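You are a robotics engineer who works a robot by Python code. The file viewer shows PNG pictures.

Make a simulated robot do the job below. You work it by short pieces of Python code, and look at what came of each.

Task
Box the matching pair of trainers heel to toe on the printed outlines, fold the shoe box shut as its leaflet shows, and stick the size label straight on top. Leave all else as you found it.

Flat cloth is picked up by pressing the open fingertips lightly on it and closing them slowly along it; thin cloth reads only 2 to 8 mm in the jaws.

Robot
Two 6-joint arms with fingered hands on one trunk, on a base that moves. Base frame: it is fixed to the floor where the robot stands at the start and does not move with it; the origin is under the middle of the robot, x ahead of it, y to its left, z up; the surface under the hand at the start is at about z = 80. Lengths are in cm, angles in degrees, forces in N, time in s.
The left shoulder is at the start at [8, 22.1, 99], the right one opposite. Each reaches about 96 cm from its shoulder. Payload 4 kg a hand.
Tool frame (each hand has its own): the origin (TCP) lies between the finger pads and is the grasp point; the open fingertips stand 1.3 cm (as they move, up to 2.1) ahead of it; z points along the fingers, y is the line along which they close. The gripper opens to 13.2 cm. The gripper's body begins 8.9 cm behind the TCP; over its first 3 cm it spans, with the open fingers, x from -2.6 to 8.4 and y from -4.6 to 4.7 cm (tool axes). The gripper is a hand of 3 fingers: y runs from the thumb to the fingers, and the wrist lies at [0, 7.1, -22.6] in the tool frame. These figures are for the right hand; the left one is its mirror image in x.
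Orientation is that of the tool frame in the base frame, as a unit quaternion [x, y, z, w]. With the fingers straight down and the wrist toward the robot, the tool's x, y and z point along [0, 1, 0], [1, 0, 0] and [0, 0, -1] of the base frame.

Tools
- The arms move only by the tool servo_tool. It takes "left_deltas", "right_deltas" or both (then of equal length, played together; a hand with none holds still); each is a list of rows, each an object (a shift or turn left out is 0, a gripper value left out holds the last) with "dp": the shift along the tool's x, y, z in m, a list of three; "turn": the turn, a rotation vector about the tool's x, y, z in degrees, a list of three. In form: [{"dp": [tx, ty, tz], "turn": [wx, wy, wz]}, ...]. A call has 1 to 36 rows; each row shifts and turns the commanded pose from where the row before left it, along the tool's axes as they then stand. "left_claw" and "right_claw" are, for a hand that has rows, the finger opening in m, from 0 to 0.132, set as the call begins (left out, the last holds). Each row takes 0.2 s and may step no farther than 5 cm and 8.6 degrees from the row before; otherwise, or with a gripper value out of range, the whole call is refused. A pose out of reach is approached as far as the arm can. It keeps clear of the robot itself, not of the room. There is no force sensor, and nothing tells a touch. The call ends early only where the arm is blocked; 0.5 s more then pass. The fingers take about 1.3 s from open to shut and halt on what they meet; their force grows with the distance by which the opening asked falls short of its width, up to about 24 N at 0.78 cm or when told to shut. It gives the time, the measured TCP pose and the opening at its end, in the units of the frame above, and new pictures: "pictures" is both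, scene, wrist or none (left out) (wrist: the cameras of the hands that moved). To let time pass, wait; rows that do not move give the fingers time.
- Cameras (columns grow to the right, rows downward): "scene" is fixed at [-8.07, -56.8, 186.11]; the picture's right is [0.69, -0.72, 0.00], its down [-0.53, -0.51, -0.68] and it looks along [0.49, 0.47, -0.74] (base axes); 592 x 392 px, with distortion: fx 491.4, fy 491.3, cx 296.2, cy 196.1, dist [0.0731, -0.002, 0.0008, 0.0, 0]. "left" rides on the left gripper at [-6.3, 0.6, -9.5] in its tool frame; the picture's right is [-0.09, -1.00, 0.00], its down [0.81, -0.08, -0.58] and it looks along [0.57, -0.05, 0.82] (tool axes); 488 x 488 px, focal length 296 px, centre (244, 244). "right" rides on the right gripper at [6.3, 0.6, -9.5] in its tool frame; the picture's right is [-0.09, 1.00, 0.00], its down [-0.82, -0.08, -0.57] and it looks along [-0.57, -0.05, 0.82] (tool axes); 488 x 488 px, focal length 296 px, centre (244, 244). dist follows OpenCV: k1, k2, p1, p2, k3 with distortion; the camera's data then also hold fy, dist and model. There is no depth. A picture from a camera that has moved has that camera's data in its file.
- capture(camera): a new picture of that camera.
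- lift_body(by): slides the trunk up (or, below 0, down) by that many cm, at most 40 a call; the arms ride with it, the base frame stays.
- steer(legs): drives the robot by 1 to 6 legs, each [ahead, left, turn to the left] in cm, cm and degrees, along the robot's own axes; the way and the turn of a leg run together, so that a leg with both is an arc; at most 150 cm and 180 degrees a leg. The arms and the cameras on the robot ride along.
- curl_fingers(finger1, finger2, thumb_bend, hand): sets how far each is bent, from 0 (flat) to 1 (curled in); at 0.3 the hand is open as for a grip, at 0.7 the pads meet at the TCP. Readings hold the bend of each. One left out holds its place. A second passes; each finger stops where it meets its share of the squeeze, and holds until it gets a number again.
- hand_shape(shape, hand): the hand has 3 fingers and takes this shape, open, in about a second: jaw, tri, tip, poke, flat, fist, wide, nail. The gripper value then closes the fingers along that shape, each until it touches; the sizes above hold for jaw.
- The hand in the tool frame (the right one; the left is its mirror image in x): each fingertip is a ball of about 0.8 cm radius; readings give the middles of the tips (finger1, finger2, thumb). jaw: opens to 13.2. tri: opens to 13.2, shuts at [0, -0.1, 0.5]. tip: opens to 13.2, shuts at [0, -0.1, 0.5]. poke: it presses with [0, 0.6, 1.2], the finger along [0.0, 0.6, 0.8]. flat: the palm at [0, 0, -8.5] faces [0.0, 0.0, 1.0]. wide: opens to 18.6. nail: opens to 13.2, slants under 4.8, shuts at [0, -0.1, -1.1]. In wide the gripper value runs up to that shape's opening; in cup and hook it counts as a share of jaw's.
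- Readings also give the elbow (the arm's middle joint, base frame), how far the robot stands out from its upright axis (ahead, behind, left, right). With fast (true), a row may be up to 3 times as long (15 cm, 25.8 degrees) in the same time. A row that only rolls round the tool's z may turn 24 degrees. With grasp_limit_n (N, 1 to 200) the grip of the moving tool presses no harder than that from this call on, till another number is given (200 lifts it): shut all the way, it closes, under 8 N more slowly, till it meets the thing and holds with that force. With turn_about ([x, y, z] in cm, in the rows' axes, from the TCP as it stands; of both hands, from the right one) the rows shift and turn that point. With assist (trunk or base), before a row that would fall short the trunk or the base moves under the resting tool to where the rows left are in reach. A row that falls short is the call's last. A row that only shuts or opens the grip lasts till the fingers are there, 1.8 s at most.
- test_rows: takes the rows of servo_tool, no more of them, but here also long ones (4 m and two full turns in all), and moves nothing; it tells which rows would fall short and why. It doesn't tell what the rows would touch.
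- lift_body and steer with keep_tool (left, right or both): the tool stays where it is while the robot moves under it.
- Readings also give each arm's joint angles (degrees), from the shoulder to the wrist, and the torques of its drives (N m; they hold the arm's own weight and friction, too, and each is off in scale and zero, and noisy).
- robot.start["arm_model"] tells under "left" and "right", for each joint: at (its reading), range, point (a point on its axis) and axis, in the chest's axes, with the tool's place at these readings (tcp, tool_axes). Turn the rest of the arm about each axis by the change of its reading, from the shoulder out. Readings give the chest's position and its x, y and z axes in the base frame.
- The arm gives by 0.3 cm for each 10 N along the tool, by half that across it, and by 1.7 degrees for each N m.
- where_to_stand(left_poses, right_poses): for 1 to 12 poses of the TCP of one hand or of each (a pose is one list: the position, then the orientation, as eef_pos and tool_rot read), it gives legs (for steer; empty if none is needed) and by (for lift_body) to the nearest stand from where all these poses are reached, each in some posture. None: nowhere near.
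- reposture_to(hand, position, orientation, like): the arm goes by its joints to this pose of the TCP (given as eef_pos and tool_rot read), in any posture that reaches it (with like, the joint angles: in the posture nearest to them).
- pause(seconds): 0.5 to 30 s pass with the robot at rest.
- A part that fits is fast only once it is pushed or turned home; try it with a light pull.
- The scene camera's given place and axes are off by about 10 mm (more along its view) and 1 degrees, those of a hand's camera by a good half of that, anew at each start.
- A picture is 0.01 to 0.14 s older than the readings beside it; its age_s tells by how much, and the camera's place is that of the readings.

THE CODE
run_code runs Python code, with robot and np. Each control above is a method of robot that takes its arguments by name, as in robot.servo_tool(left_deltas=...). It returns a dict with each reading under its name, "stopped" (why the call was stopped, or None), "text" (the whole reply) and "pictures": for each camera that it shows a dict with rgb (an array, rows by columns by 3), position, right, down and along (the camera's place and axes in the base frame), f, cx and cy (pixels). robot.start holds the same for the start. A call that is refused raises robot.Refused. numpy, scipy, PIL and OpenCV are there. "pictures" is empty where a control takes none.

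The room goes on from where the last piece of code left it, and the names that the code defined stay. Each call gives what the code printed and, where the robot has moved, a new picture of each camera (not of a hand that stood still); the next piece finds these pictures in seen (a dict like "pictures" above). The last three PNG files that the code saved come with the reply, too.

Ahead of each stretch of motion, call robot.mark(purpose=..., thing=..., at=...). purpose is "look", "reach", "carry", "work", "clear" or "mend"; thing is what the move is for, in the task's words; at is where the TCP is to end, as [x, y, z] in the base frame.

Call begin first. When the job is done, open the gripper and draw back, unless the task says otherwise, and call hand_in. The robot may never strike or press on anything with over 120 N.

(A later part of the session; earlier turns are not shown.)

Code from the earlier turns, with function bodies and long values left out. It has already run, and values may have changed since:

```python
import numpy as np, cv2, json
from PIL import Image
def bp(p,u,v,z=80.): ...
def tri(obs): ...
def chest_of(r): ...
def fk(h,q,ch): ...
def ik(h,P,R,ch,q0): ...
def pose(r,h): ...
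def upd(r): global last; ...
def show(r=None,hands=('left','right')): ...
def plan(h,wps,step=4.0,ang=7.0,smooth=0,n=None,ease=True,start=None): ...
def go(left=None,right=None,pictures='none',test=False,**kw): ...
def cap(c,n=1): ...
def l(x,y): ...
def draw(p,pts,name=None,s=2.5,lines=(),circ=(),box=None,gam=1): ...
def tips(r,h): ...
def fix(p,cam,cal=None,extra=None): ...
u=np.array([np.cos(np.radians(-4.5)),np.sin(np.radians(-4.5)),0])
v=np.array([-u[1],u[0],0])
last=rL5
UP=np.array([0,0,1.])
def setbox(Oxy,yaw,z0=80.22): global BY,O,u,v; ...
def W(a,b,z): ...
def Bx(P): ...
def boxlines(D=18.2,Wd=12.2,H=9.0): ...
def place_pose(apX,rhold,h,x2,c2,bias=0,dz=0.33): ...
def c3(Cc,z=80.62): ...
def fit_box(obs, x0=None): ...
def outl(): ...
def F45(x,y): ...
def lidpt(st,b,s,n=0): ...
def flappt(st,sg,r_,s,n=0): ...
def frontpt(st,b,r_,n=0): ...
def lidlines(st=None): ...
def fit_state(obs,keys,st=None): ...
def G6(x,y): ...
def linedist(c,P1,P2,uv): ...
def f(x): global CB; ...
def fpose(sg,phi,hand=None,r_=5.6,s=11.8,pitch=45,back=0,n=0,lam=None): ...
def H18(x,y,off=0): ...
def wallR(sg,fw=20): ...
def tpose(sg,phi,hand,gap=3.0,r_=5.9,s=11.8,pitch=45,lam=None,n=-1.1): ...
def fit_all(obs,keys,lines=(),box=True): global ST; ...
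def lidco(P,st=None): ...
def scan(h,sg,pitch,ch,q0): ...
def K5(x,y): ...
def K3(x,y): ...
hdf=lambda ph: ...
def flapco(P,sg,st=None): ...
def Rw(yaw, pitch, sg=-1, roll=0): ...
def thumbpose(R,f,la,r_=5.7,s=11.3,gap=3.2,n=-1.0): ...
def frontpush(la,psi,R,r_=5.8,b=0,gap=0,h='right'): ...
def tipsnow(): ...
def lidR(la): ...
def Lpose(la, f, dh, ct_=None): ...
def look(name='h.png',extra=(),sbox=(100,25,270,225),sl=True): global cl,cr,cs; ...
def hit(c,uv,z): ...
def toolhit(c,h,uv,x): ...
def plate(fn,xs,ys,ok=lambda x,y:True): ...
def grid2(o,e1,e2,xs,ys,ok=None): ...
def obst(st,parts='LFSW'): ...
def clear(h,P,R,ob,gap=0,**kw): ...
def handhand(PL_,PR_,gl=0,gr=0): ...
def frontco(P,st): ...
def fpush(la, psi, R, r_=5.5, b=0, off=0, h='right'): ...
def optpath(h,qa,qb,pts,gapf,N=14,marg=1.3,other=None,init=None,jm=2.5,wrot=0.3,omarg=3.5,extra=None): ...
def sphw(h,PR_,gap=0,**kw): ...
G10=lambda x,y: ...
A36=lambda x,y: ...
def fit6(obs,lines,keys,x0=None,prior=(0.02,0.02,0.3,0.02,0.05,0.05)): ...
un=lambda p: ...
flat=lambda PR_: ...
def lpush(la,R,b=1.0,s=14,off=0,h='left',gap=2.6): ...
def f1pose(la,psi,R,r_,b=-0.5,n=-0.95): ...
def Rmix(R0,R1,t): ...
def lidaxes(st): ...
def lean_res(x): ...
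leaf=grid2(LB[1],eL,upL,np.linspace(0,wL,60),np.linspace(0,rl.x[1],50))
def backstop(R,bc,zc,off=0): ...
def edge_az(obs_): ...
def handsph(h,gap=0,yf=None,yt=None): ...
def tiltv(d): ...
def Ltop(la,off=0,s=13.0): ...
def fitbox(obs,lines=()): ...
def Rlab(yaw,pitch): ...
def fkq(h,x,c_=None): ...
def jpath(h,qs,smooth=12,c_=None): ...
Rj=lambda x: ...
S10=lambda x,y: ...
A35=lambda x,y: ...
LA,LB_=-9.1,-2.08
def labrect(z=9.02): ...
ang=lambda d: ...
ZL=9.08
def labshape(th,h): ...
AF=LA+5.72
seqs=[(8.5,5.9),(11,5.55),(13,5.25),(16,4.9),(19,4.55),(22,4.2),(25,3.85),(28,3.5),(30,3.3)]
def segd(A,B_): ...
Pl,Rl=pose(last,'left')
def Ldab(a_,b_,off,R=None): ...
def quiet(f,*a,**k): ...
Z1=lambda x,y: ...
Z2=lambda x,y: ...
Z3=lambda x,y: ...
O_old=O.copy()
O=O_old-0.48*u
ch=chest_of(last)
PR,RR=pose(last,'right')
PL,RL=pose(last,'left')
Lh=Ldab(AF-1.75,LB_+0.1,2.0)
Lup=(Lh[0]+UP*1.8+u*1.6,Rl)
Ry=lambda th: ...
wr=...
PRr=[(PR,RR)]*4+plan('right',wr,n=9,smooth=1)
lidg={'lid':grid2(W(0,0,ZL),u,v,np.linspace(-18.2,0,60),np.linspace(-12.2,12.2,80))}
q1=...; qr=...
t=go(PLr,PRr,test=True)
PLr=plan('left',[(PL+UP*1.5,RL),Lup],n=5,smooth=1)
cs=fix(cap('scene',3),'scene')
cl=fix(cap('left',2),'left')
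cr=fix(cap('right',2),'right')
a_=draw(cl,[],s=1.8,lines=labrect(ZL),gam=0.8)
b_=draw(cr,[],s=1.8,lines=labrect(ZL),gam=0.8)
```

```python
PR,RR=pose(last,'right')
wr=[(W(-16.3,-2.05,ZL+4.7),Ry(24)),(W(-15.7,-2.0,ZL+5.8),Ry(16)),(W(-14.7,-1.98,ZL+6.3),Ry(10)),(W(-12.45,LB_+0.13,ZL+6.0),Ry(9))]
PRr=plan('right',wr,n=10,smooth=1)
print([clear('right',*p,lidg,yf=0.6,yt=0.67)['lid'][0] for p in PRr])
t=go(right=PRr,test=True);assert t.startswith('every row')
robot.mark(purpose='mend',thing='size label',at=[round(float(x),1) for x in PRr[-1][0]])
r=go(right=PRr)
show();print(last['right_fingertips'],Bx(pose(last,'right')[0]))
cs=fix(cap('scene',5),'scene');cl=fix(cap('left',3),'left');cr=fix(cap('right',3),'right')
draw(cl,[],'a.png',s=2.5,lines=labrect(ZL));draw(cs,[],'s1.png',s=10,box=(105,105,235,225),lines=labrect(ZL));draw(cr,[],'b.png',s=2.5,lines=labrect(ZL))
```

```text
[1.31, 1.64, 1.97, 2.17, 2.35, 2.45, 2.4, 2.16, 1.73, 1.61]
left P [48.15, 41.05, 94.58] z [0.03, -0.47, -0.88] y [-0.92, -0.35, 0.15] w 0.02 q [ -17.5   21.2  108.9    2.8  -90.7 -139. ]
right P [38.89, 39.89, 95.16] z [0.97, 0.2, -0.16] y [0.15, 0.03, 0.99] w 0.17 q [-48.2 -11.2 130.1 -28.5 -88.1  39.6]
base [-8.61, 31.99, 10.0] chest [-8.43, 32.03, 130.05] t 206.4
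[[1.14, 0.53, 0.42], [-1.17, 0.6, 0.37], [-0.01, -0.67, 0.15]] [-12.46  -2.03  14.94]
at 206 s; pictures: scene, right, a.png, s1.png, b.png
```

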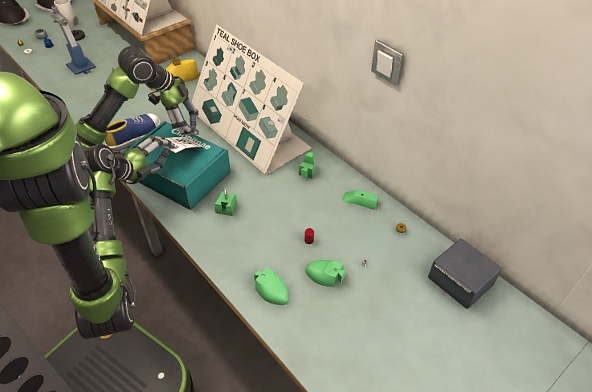

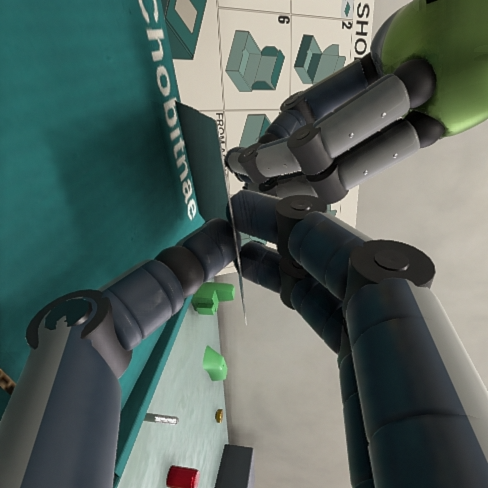

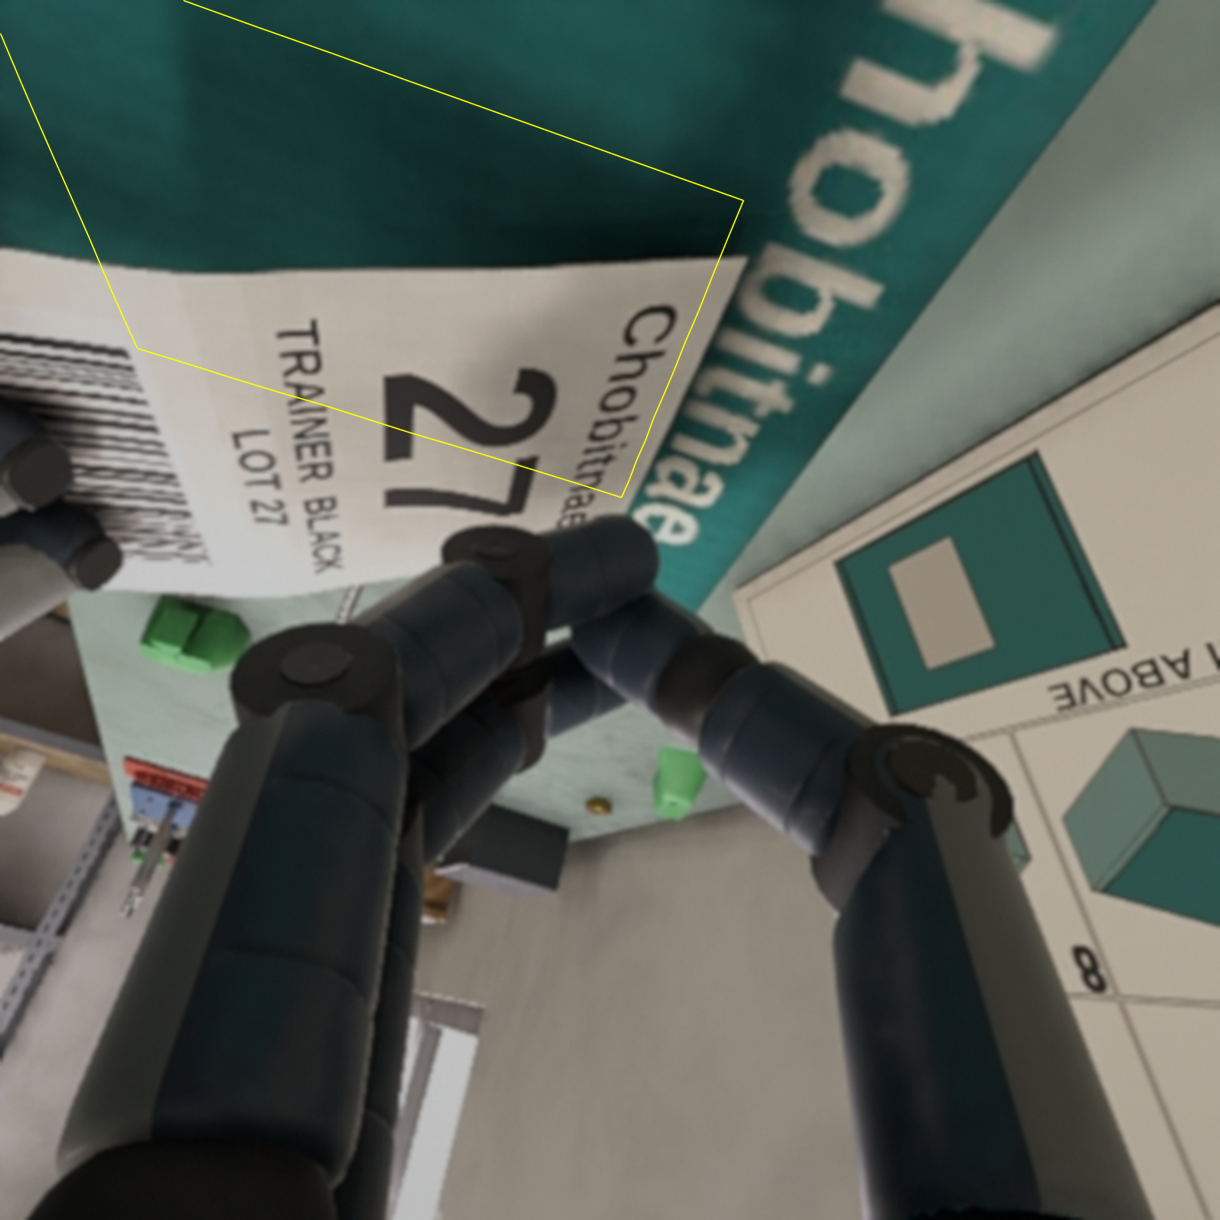

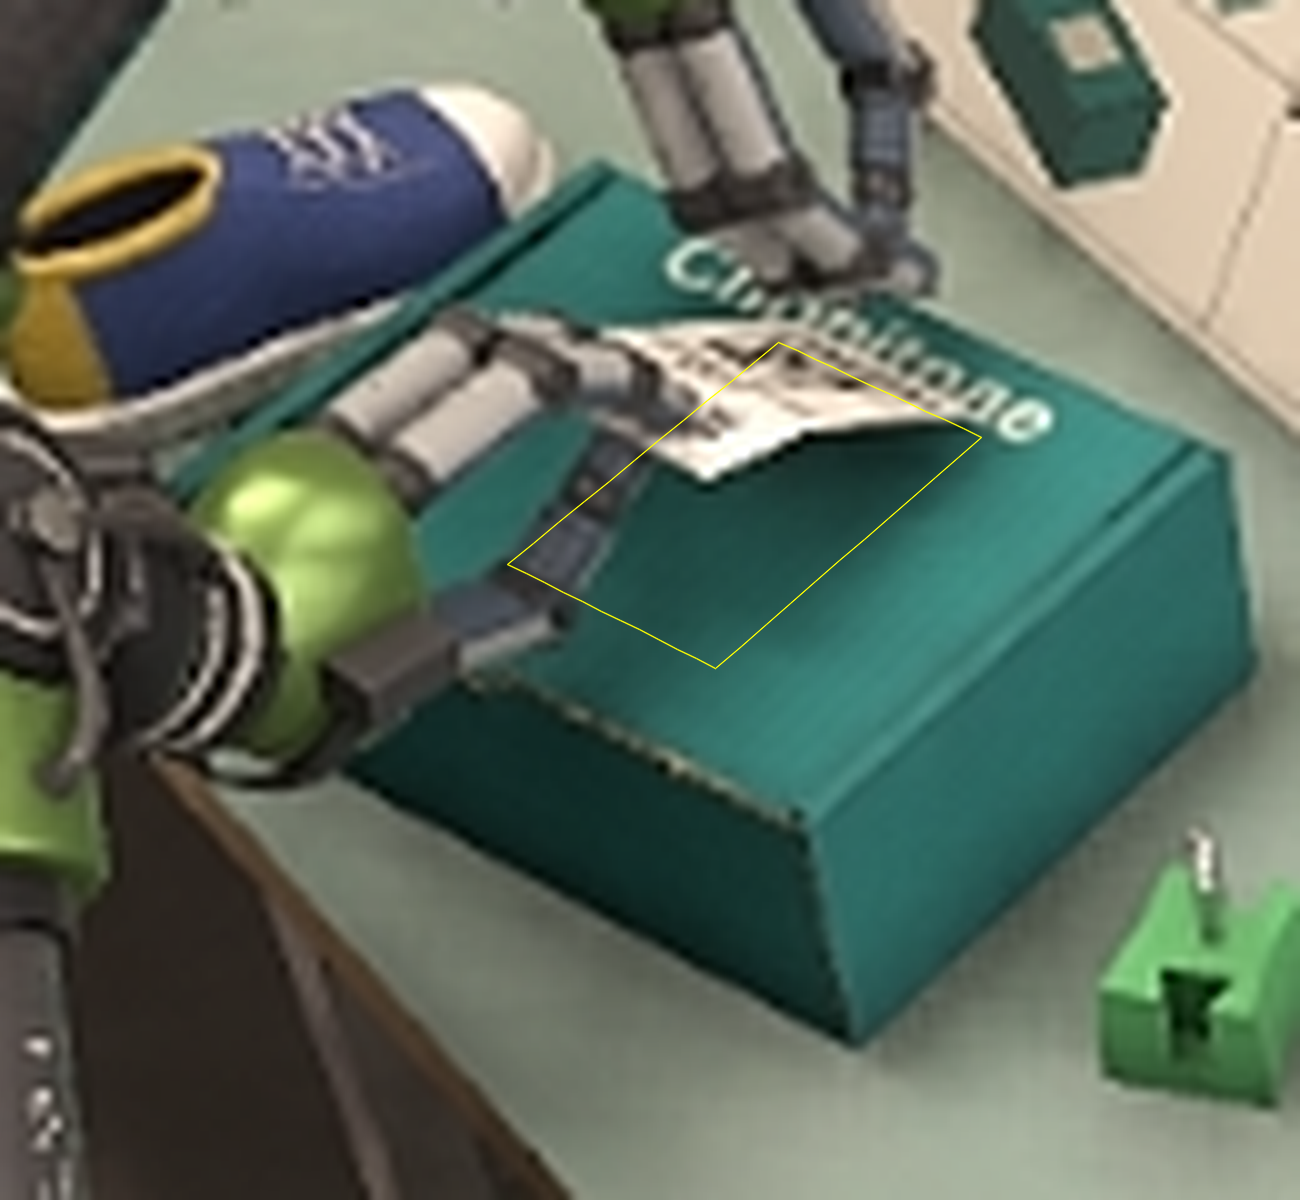

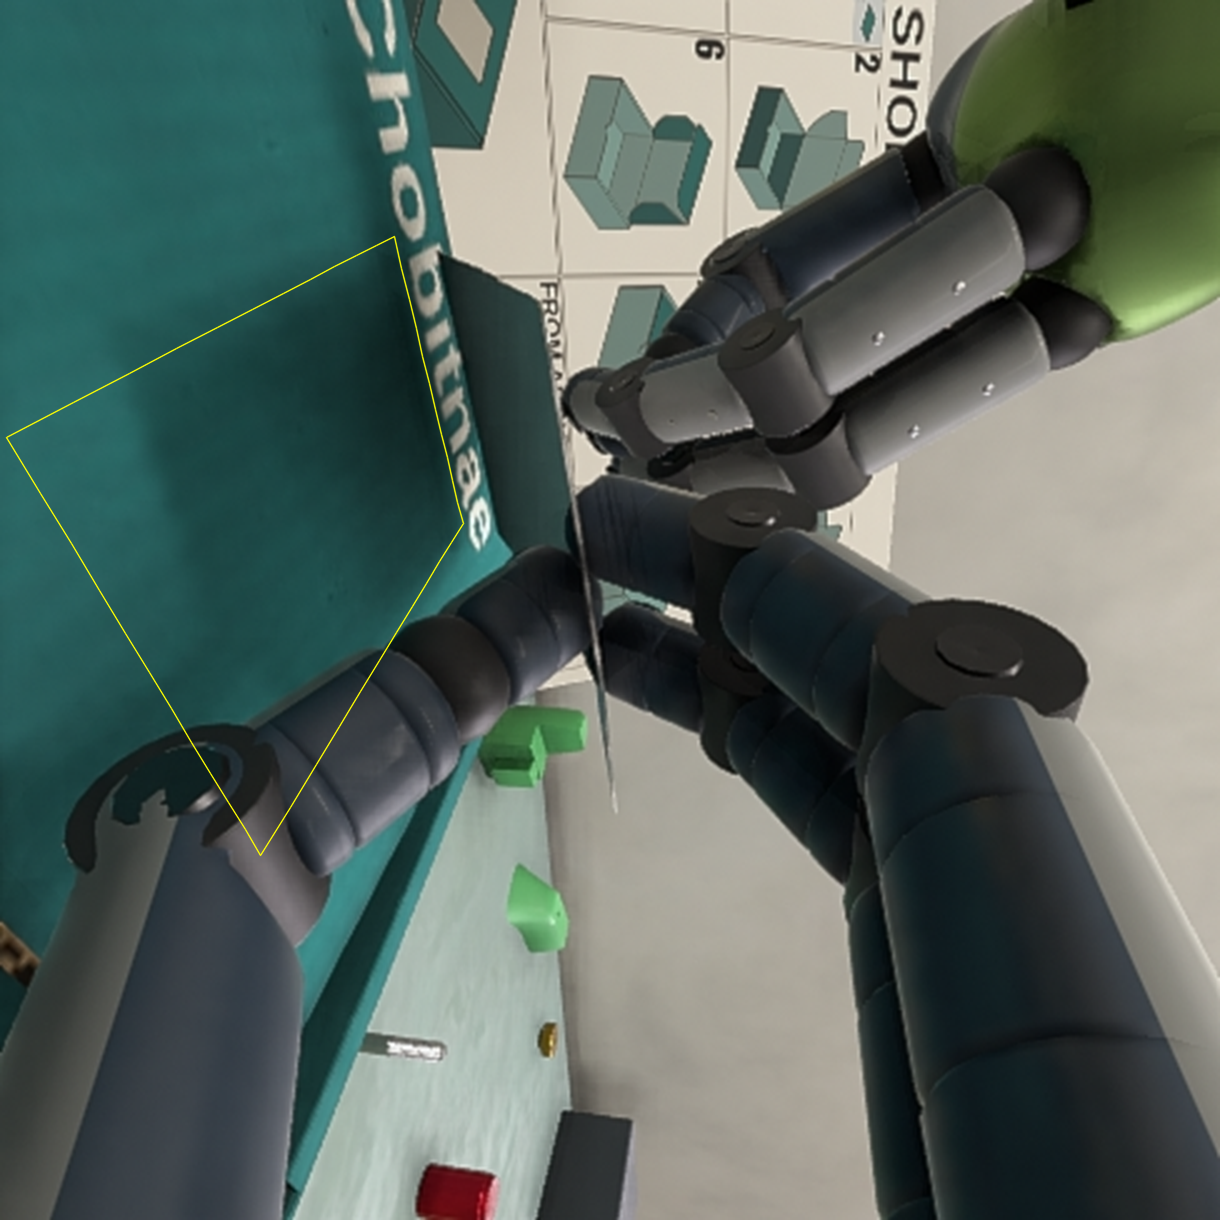

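```python
P,R=pose(last,'right');Xs={}
for k,ob_ in {'BL':[(cl,*l(747,257)),(cr,*l(439,251))],'BR':[(cr,*l(497,537)),(cs,*G10(978,415))],'FR':[(cs,*G10(708,481)),(cr,*l(615,812))],'JL':[(cl,*l(182,273)),(cr,*l(541,303))]}.items():
    X,e=tri(ob_);Xs[k]=X;print(k,Bx(X),((X-P)@R).round(2),e)
Bc={k:Bx(x) for k,x in Xs.items()}
print('left edge',ang(Bc['BL']-Bc['JL']),'right edge',ang(Bc['BR']-Bc['FR']),'far edge',ang(Bc['BL']-Bc['BR'])-90,'hand',np.degrees(np.arctan2(R[1,2],R[0,2]))-BY)
print(labshape(9,14.94-ZL))
```

```text
BL [-3.11  1.41  9.95] [ 3.62 -3.49  9.96] [array([-0.6,  2.3]), array([-1. , -1.1])]
BR [-3.64 -6.21 10.2 ] [-4.01 -3.29  9.54] [array([ 0.6, -0.5]), array([0. , 0.2])]
FR [-13.5   -5.87  15.11] [-3.86  0.02 -0.98] [array([ 0. , -0.1]), array([-0.6,  0.5])]
JL [-9.49  1.65 13.95] [ 3.73 -0.53  3.02] [array([-0.4,  3.5]), array([-1.9, -1.6])]
left edge -2.08452541707437 right edge -1.9530881295511702 far edge -3.990927134212896 hand -1.0956894091206113
(np.float64(9.1334480490429), np.float64(1.045481055982325), array([31.3, 35.2]))
at 206 s; pictures: none, as the robot has not moved
```

```python
zt=O[2]+ZL
A_=Bx(bp(cl,367/1.8,90/1.8,zt));B_=Bx(bp(cl,338/1.8,322/1.8,zt));print(A_,B_,np.linalg.norm(A_-B_),'far edge (lying, before lift)',ang(A_-B_)-90)
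# lid's back edge in the left camera
im=cl['rgb'].astype(float);g=im[...,0]
pts=[]
for y in range(10,235,15):
    x0=int(461-(y)*(461-279)/243);seg=g[y,x0-10:x0+11];d=np.diff(seg);i=d.argmax();lo=max(i-2,0);w_=d[lo:i+3].clip(0);pts.append((x0-10+0.5+(np.arange(lo,lo+len(w_))*w_).sum()/w_.sum(),y))
Q=np.array([Bx(bp(cl,x,y,zt)) for x,y in pts]);c=np.polyfit(Q[:,1],Q[:,0],1);print('back edge a at b=0',c[1],'skew',-np.degrees(np.arctan(c[0])),np.abs(np.polyval(c,Q[:,1])-Q[:,0]).max())
# hanging label's far edge in the left camera, at its height
pts=[]
for y in range(110,195,8):
    x0=int(298-(y-103)*(298-253)/(205-103));seg=g[y,x0-7:x0+5];d=-np.diff(seg);i=d.argmax();lo=max(i-2,0);w_=d[lo:i+3].clip(0);pts.append((x0-7+0.5+(np.arange(lo,lo+len(w_))*w_).sum()/w_.sum(),y))
Q=np.array([Bx(bp(cl,x,y,O[2]+10.05)) for x,y in pts]);c=np.polyfit(Q[:,1],Q[:,0],1);print('label far edge a at b=-2',np.polyval(c,-2),'skew',-np.degrees(np.arctan(c[0])),np.abs(np.polyval(c,Q[:,1])-Q[:,0]).max())
```

```text
[-7.01  1.67  9.08] [-7.16 -5.83  9.08] 7.498754266830541 far edge (lying, before lift) -1.1369529733682526
back edge a at b=0 0.02262405174555947 skew -0.635503955087029 0.007149104227250069
label far edge a at b=-2 -3.206857641889533 skew -1.1911124778099944 0.011963015895576579
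at 206 s; pictures: none, as the robot has not moved
```

```python
PRl=[]
for th,h_ in seqs[1:]:
    dx,dz,an=labshape(th,h_);PRl.append((W(AF-dx-0.15,LB_+0.13,ZL+h_+0.05),Rlab(BY-0.3,th)))
PR2=plan('right',PRl,n=9)
PL,RL=pose(last,'left')
Pd=Ldab(-5.2,-2.0,-0.3);Lh=Ldab(-5.2,-2.0,1.9)
PLl=[(PL,RL)]*3+plan('left',[Lh],n=6,start=(PL,RL))
for i in range(9): print(i,np.round(Bx(PR2[i][0]),2),handhand(PLl[i],PR2[i]),clear('right',*PR2[i],lidg,yf=0.6,yt=0.67))
t=go(PLl,PR2,test=True);assert t.startswith('every row')
robot.mark(purpose='mend',thing='size label',at=[round(float(x),1) for x in PR2[-1][0]])
r=go(PLl,PR2);show();print(Bx(pose(last,'right')[0]),Bx(PR2[-1][0]))
cs=fix(cap('scene',3),'scene');cl=fix(cap('left',2),'left');cr=fix(cap('right',2),'right')
a_=draw(cl,[],s=1.8,lines=labrect(ZL),gam=0.8);b_=draw(cr,[],s=1.8,lines=labrect(ZL),gam=0.8)
Image.fromarray(np.hstack([a_,b_])).save('h.png')
draw(cs,[],'s2.png',s=8,box=(105,105,235,225),gam=0.8,lines=labrect(ZL))
```

```text
0 [-12.49  -1.98  14.78] (4.3, 'f1.2', 'f1.0') {'lid': (1.4, 'th.2')}
1 [-12.45  -1.95  14.41] (4.4, 'f1.2', 'f1.0') {'lid': (1.25, 'th.2')}
2 [-12.67  -1.95  14.1 ] (4.7, 'f1.2', 'f1.0') {'lid': (1.16, 'th.2')}
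3 [-12.87  -1.95  13.79] (4.6, 'f1.2', 'f1.1') {'lid': (1.09, 'th.2')}
4 [-13.03  -1.95  13.48] (4.4, 'f1.2', 'f1.1') {'lid': (1.01, 'th.2')}
5 [-13.14  -1.95  13.17] (4.1, 'f1.2', 'f1.1') {'lid': (0.96, 'th.2')}
6 [-13.21  -1.95  12.86] (3.7, 'f1.2', 'f1.1') {'lid': (0.92, 'th.2')}
7 [-13.25  -1.95  12.56] (3.3, 'f1.2', 'f1.1') {'lid': (0.85, 'th.1')}
8 [-13.26  -1.95  12.43] (3.1, 'f1.2', 'f1.1') {'lid': (0.8, 'th.1')}
left P [46.49, 40.86, 92.87] z [0.03, -0.47, -0.88] y [-0.92, -0.35, 0.15] w 0.02 q [ -18.1   17.8  111.     2.4  -89.3 -138.5]
right P [38.06, 39.76, 92.75] z [0.85, 0.19, -0.5] y [0.48, 0.11, 0.87] w 0.18 q [ -42.3   -3.   130.4  -13.8 -110.9   32.9]
base [-8.61, 31.99, 10.0] chest [-8.42, 32.06, 130.05] t 208.6
[-13.3   -1.98  12.53] [-13.26  -1.95  12.43]
at 209 s; pictures: scene, right, left, h.png, s2.png
```

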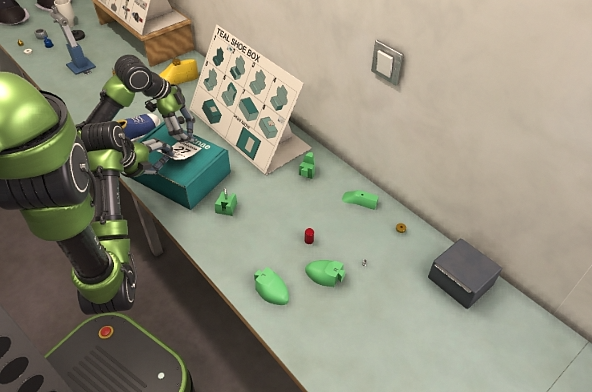

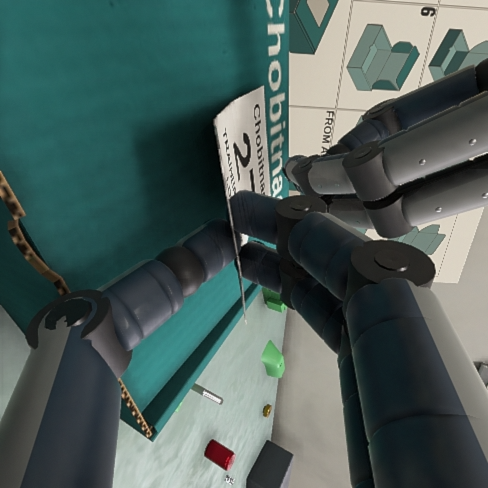

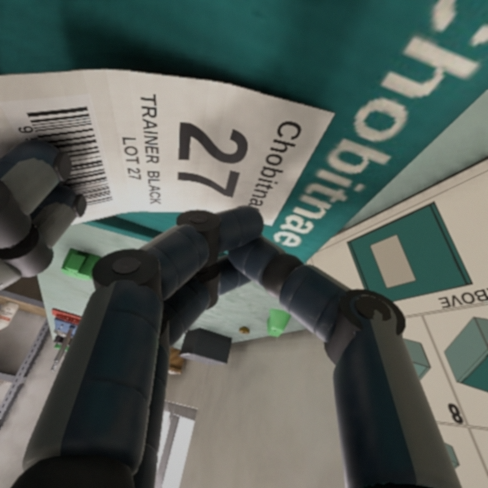

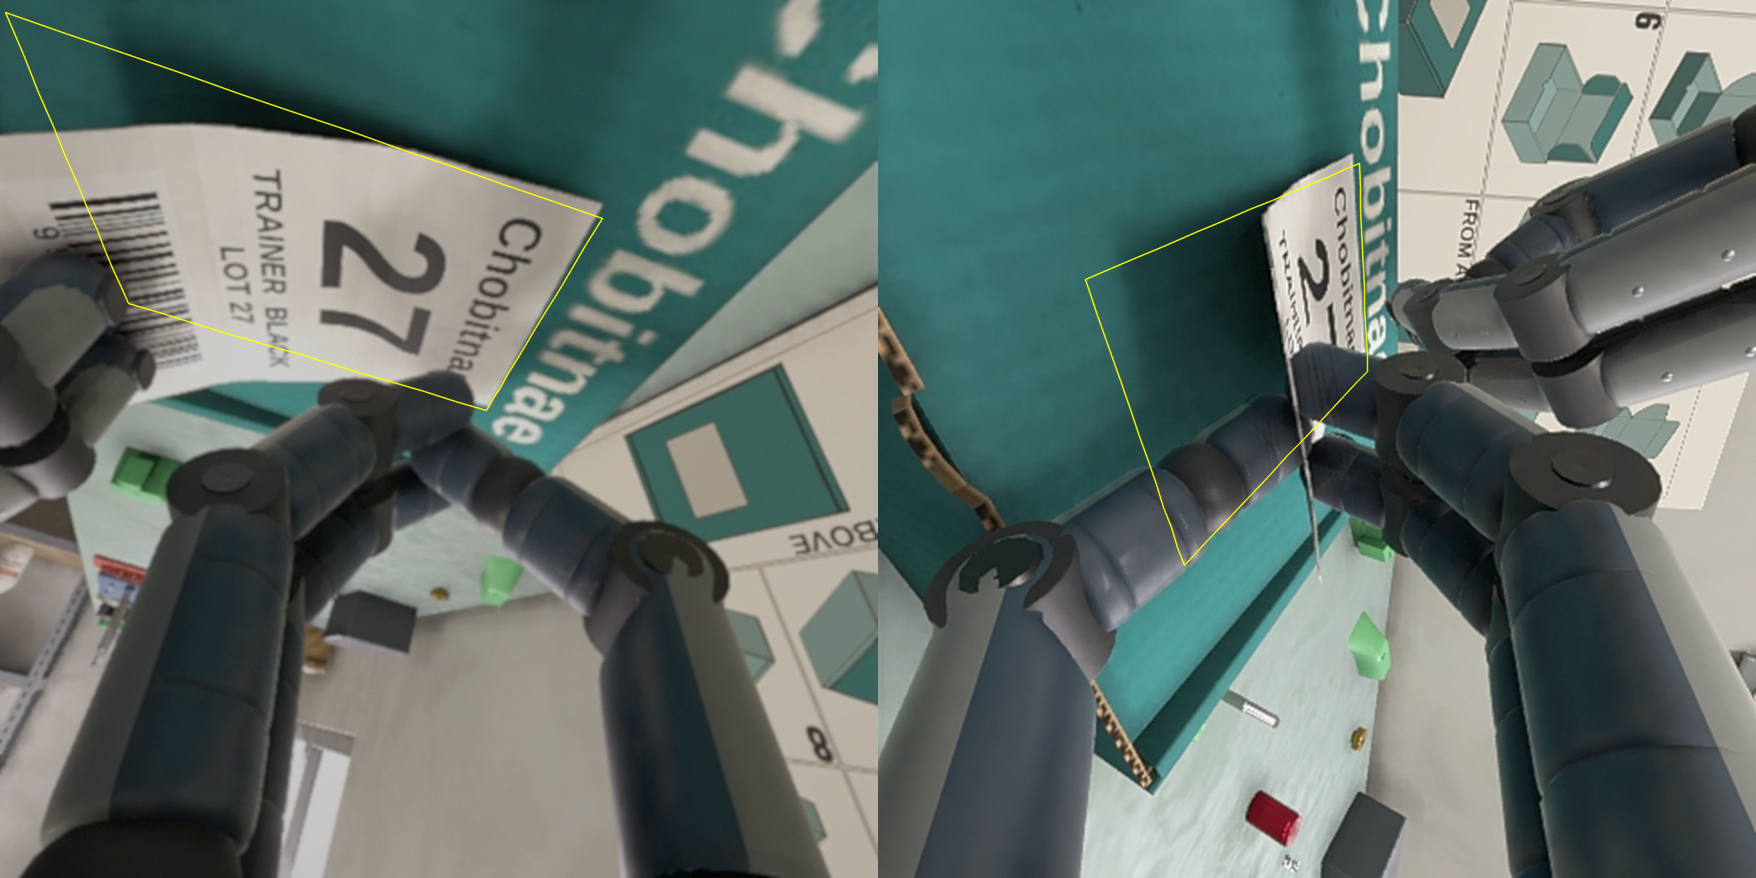

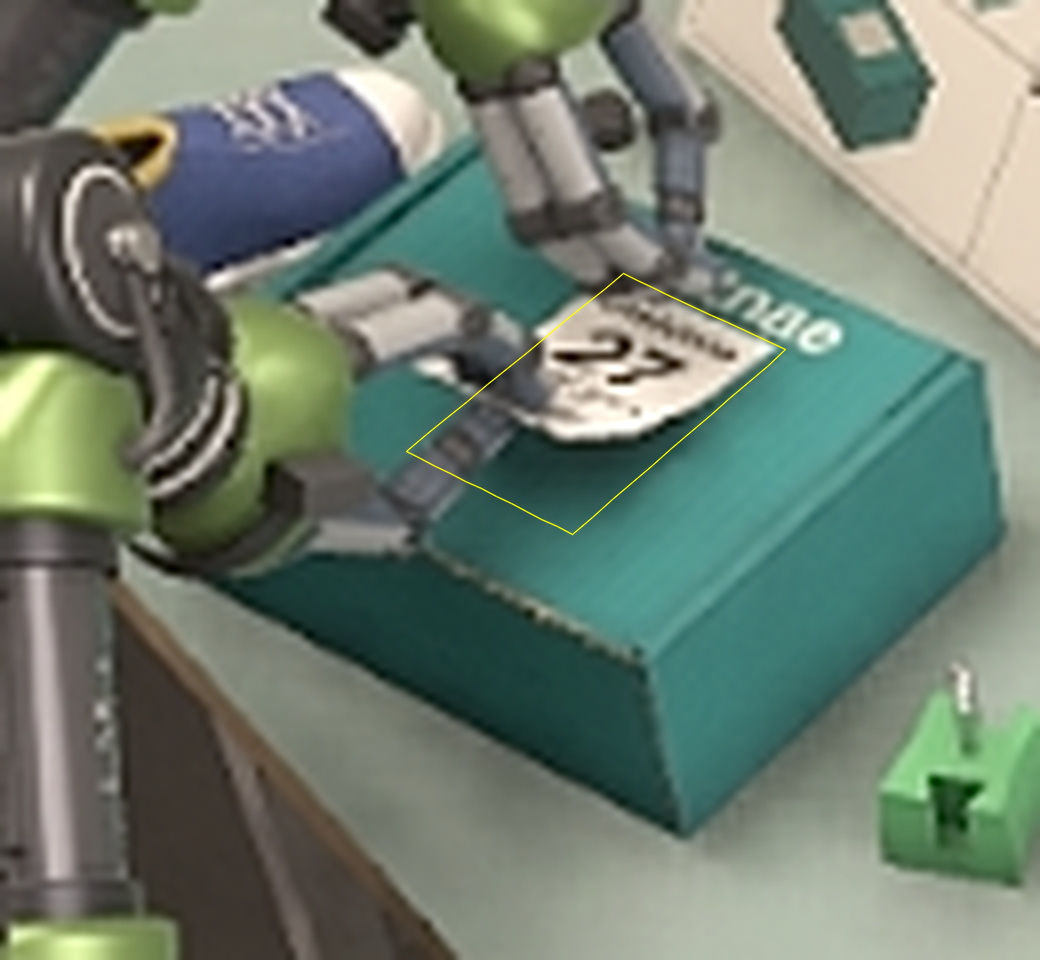

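```python
PL,RL=pose(last,'left');Pd=Ldab(-5.3,-1.95,-0.3)
ps=[(PL+(Pd[0]-PL)*t,Pd[1]) for t in (0.15,0.4,0.65,0.82,0.93,1.0)]
robot.mark(purpose='work',thing='size label',at=[round(float(x),1) for x in Pd[0]])
r=go(left=ps)
print('left tips box',[np.round(Bx(p),2) for p in tips(last,'left')],last['left_joint torques'])
PR,RR=pose(last,'right')
S_,nm_=handsph('right',0,yf=2.3,yt=0.67);A_,na_=handsph('left',0);PL,RL=pose(last,'left')
a_=A_[:,:3]@RL.T+PL;b_=S_[:,:3]@RR.T+PR
d=np.linalg.norm(a_[:,None]-b_[None],axis=2)-A_[:,3][:,None]-S_[:,3][None];print('clearance with upper fingers open',d.min())
assert d.min()>0.7
robot.mark(purpose='clear',thing='size label',at=[round(float(x),1) for x in PR-4.2*u])
r=upd(robot.curl_fingers(finger1=0.61,finger2=0.61,hand='right'))
show();print(last['right_fingertips'],last['right_bend'])
cs=fix(cap('scene',3),'scene');cl=fix(cap('left',2),'left');cr=fix(cap('right',2),'right')
a_=draw(cl,[],s=1.8,lines=labrect(ZL),gam=0.8);b_=draw(cr,[],s=1.8,lines=labrect(ZL),gam=0.8)
Image.fromarray(np.hstack([a_,b_])).save('h.png')
draw(cs,[],'s2.png',s=8,box=(105,105,235,225),gam=0.8,lines=labrect(ZL))
```

```text
left tips box [array([-5.39, -1.98,  9.84]), array([-4.74, -3.99, 10.93]), array([-4.92, -2.81, 10.57])] [0.3, 11.33, -0.11, 6.63, -0.45, 0.14, -0.08]
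clearance with upper fingers open 1.6272109613816965
left P [46.47, 40.8, 90.9] z [0.04, -0.47, -0.88] y [-0.92, -0.35, 0.15] w 0.02 q [ -18.2   16.1  109.6    2.3  -86.2 -138.6]
right P [38.05, 39.73, 92.76] z [0.85, 0.19, -0.5] y [0.49, 0.11, 0.87] w 1.52 q [ -42.2   -3.   130.3  -13.7 -110.9   32.9]
base [-8.61, 31.99, 10.0] chest [-8.48, 32.07, 130.06] t 211.1
[[1.16, 2.05, 0.46], [-1.17, 2.12, 0.45], [0.01, -0.76, 0.33]] [0.62, 0.62, 0.73]
at 211 s; pictures: scene, right, left, h.png, s2.png
```

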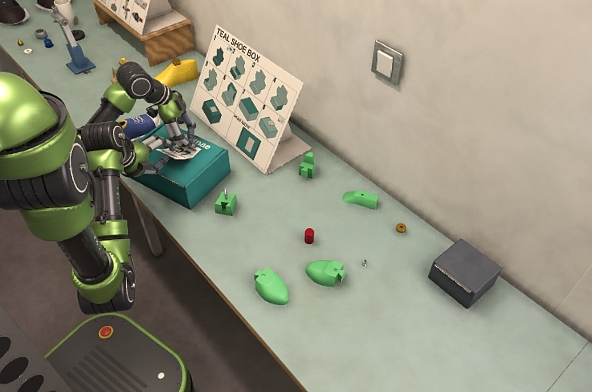

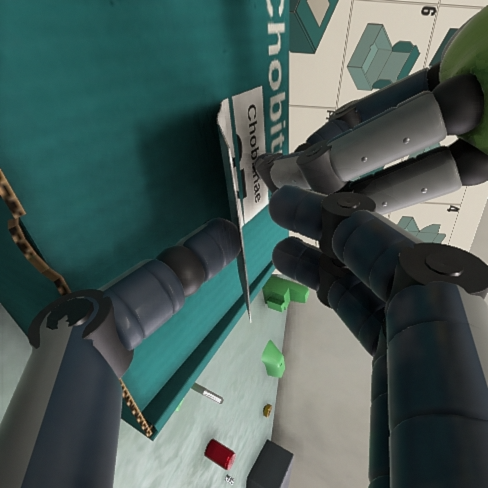

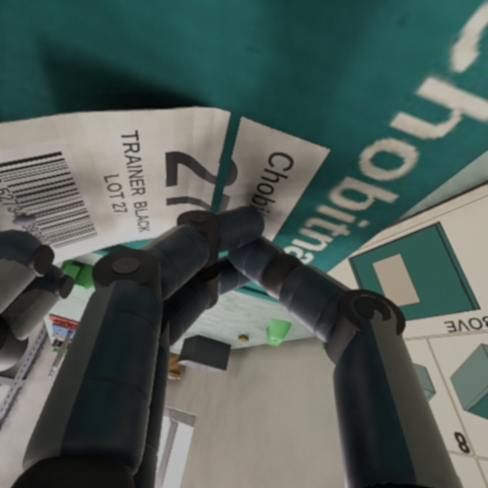

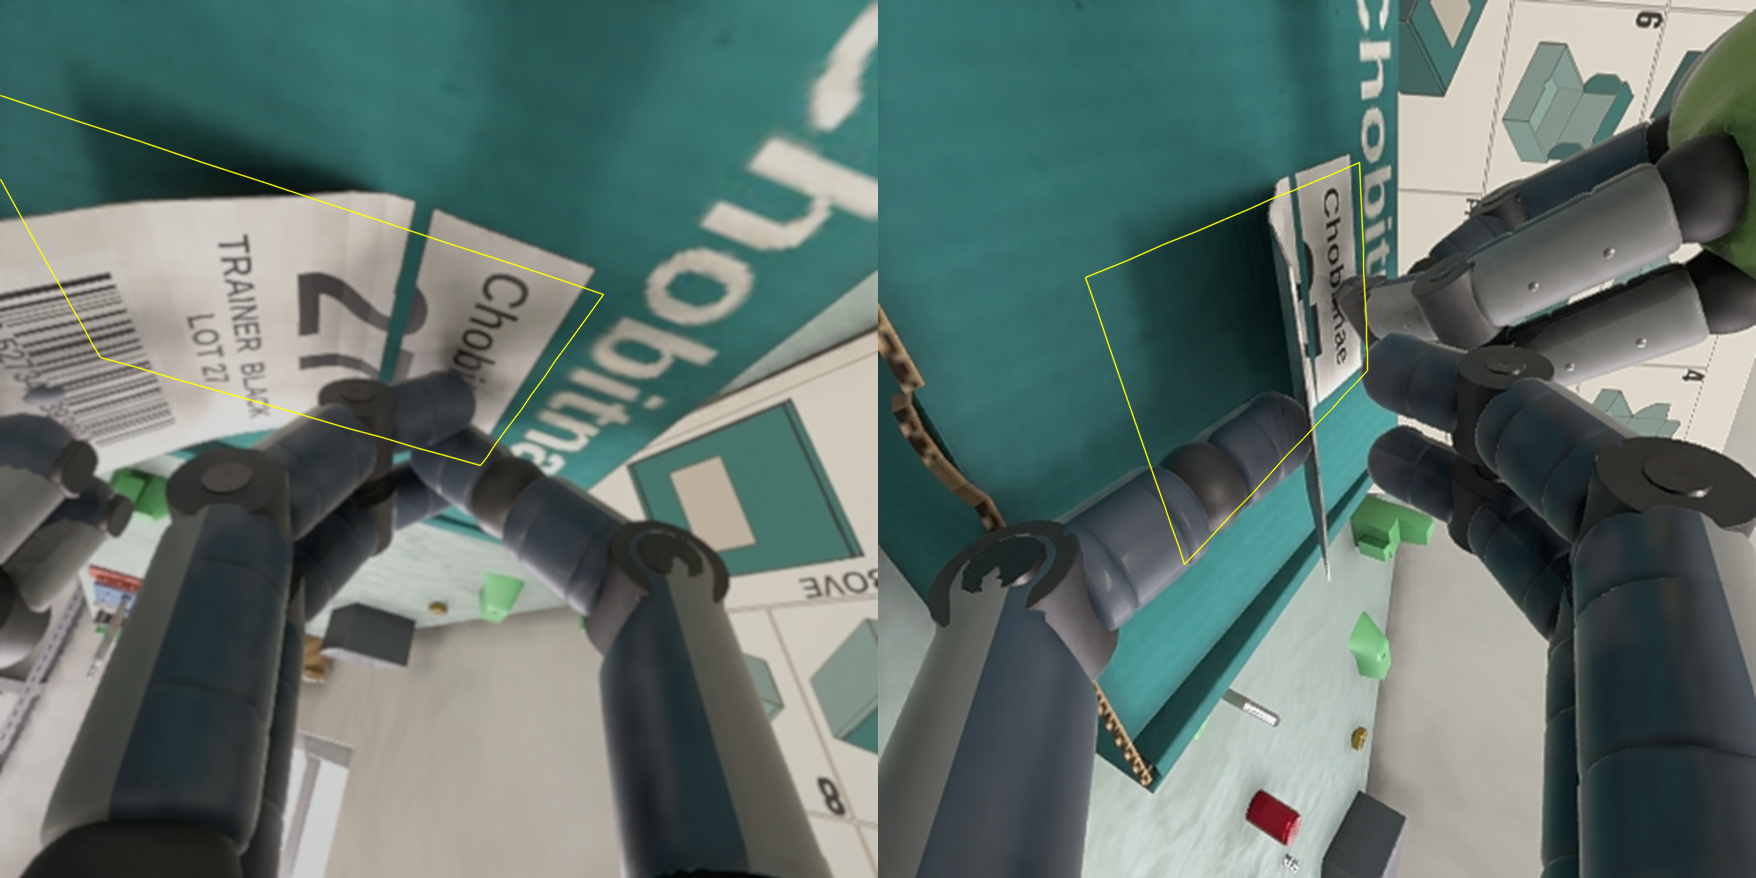

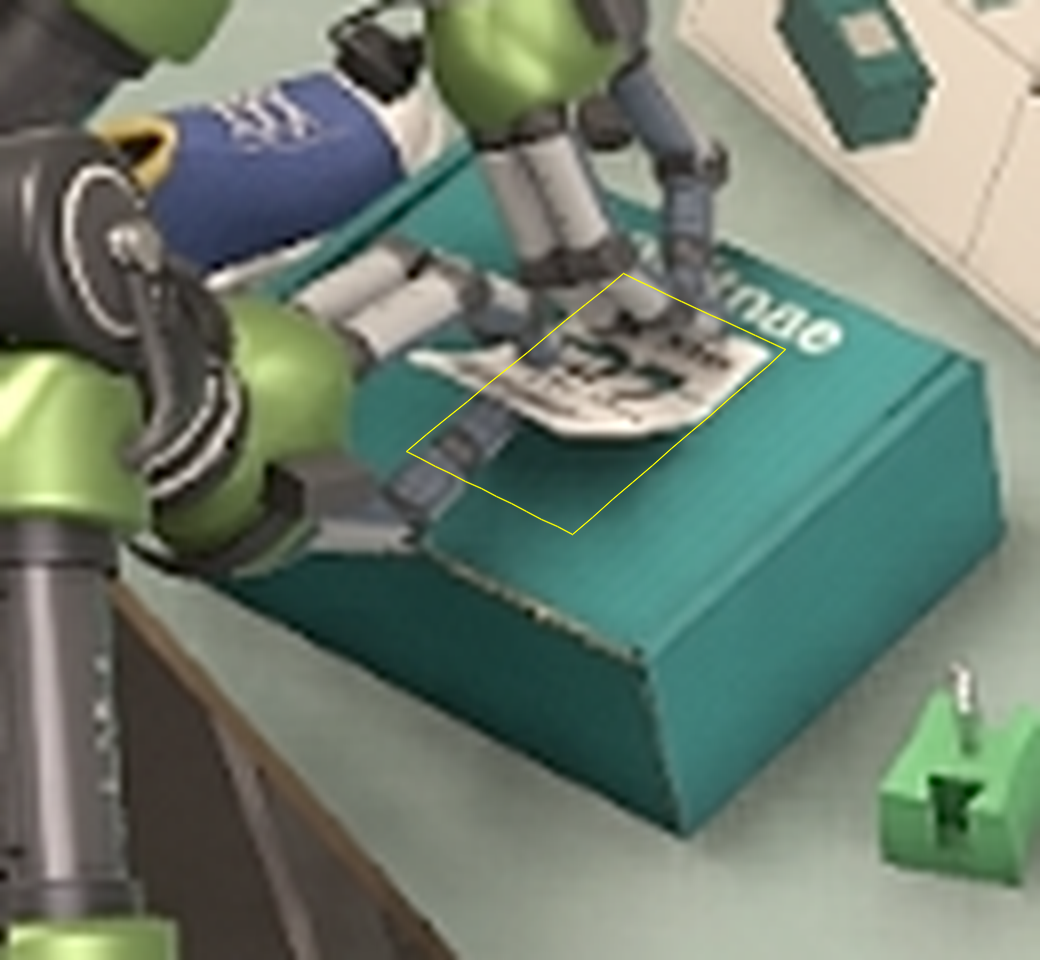

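```python
cr0=fix(cap('right',4),'right');cl0=fix(cap('left',4),'left');cs0=fix(cap('scene',4),'scene')
PR,RR=pose(last,'right');PR_start=PR.copy()
tq0=(list(last['left_joint torques']),list(last['right_joint torques']))
ps=[(PR-a*u,RR) for a in (0.15,0.35,0.5)]
r=go(right=ps)
show();print(last['right_fingertips'],last['right_bend'],Bx(pose(last,'right')[0])-Bx(PR))
print(tq0,last['left_joint torques'],last['right_joint torques'])
cr=fix(cap('right',4),'right');cl=fix(cap('left',4),'left');cs=fix(cap('scene',4),'scene')
Image.fromarray(np.hstack([draw(c,[],s=4,box=(150,70,340,340),gam=0.6) for c in (cr0,cr)])).save('z1.png')
Image.fromarray(np.vstack([draw(c,[],s=4,box=(0,80,380,290),gam=0.7) for c in (cl0,cl)])).save('z2.png')
```

```text
left P [46.48, 40.8, 90.91] z [0.03, -0.47, -0.88] y [-0.92, -0.35, 0.15] w 0.02 q [ -18.2   16.1  109.7    2.3  -86.4 -138.5]
right P [37.62, 39.77, 92.72] z [0.85, 0.19, -0.5] y [0.49, 0.11, 0.87] w 1.72 q [ -42.6   -3.5  130.8  -13.8 -110.8   33.3]
base [-8.6, 32.0, 10.0] chest [-8.51, 31.96, 129.88] t 212.1
[[1.16, 2.05, 0.46], [-1.22, 2.21, 0.49], [-0.04, -0.93, 0.4]] [0.62, 0.62, 0.69] [-0.41  0.13 -0.04]
([0.62, 11.59, -0.21, 5.75, -0.38, 0.02, -0.11], [0.18, 7.28, -1.07, 7.91, -0.02, 0.41, -0.16]) [0.75, 11.23, -0.05, 6.03, -0.59, 0.16, -0.12] [-0.7, 5.92, -0.82, 8.69, -0.13, 0.03, -0.07]
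at 212 s; pictures: scene, right, z1.png, z2.png
```

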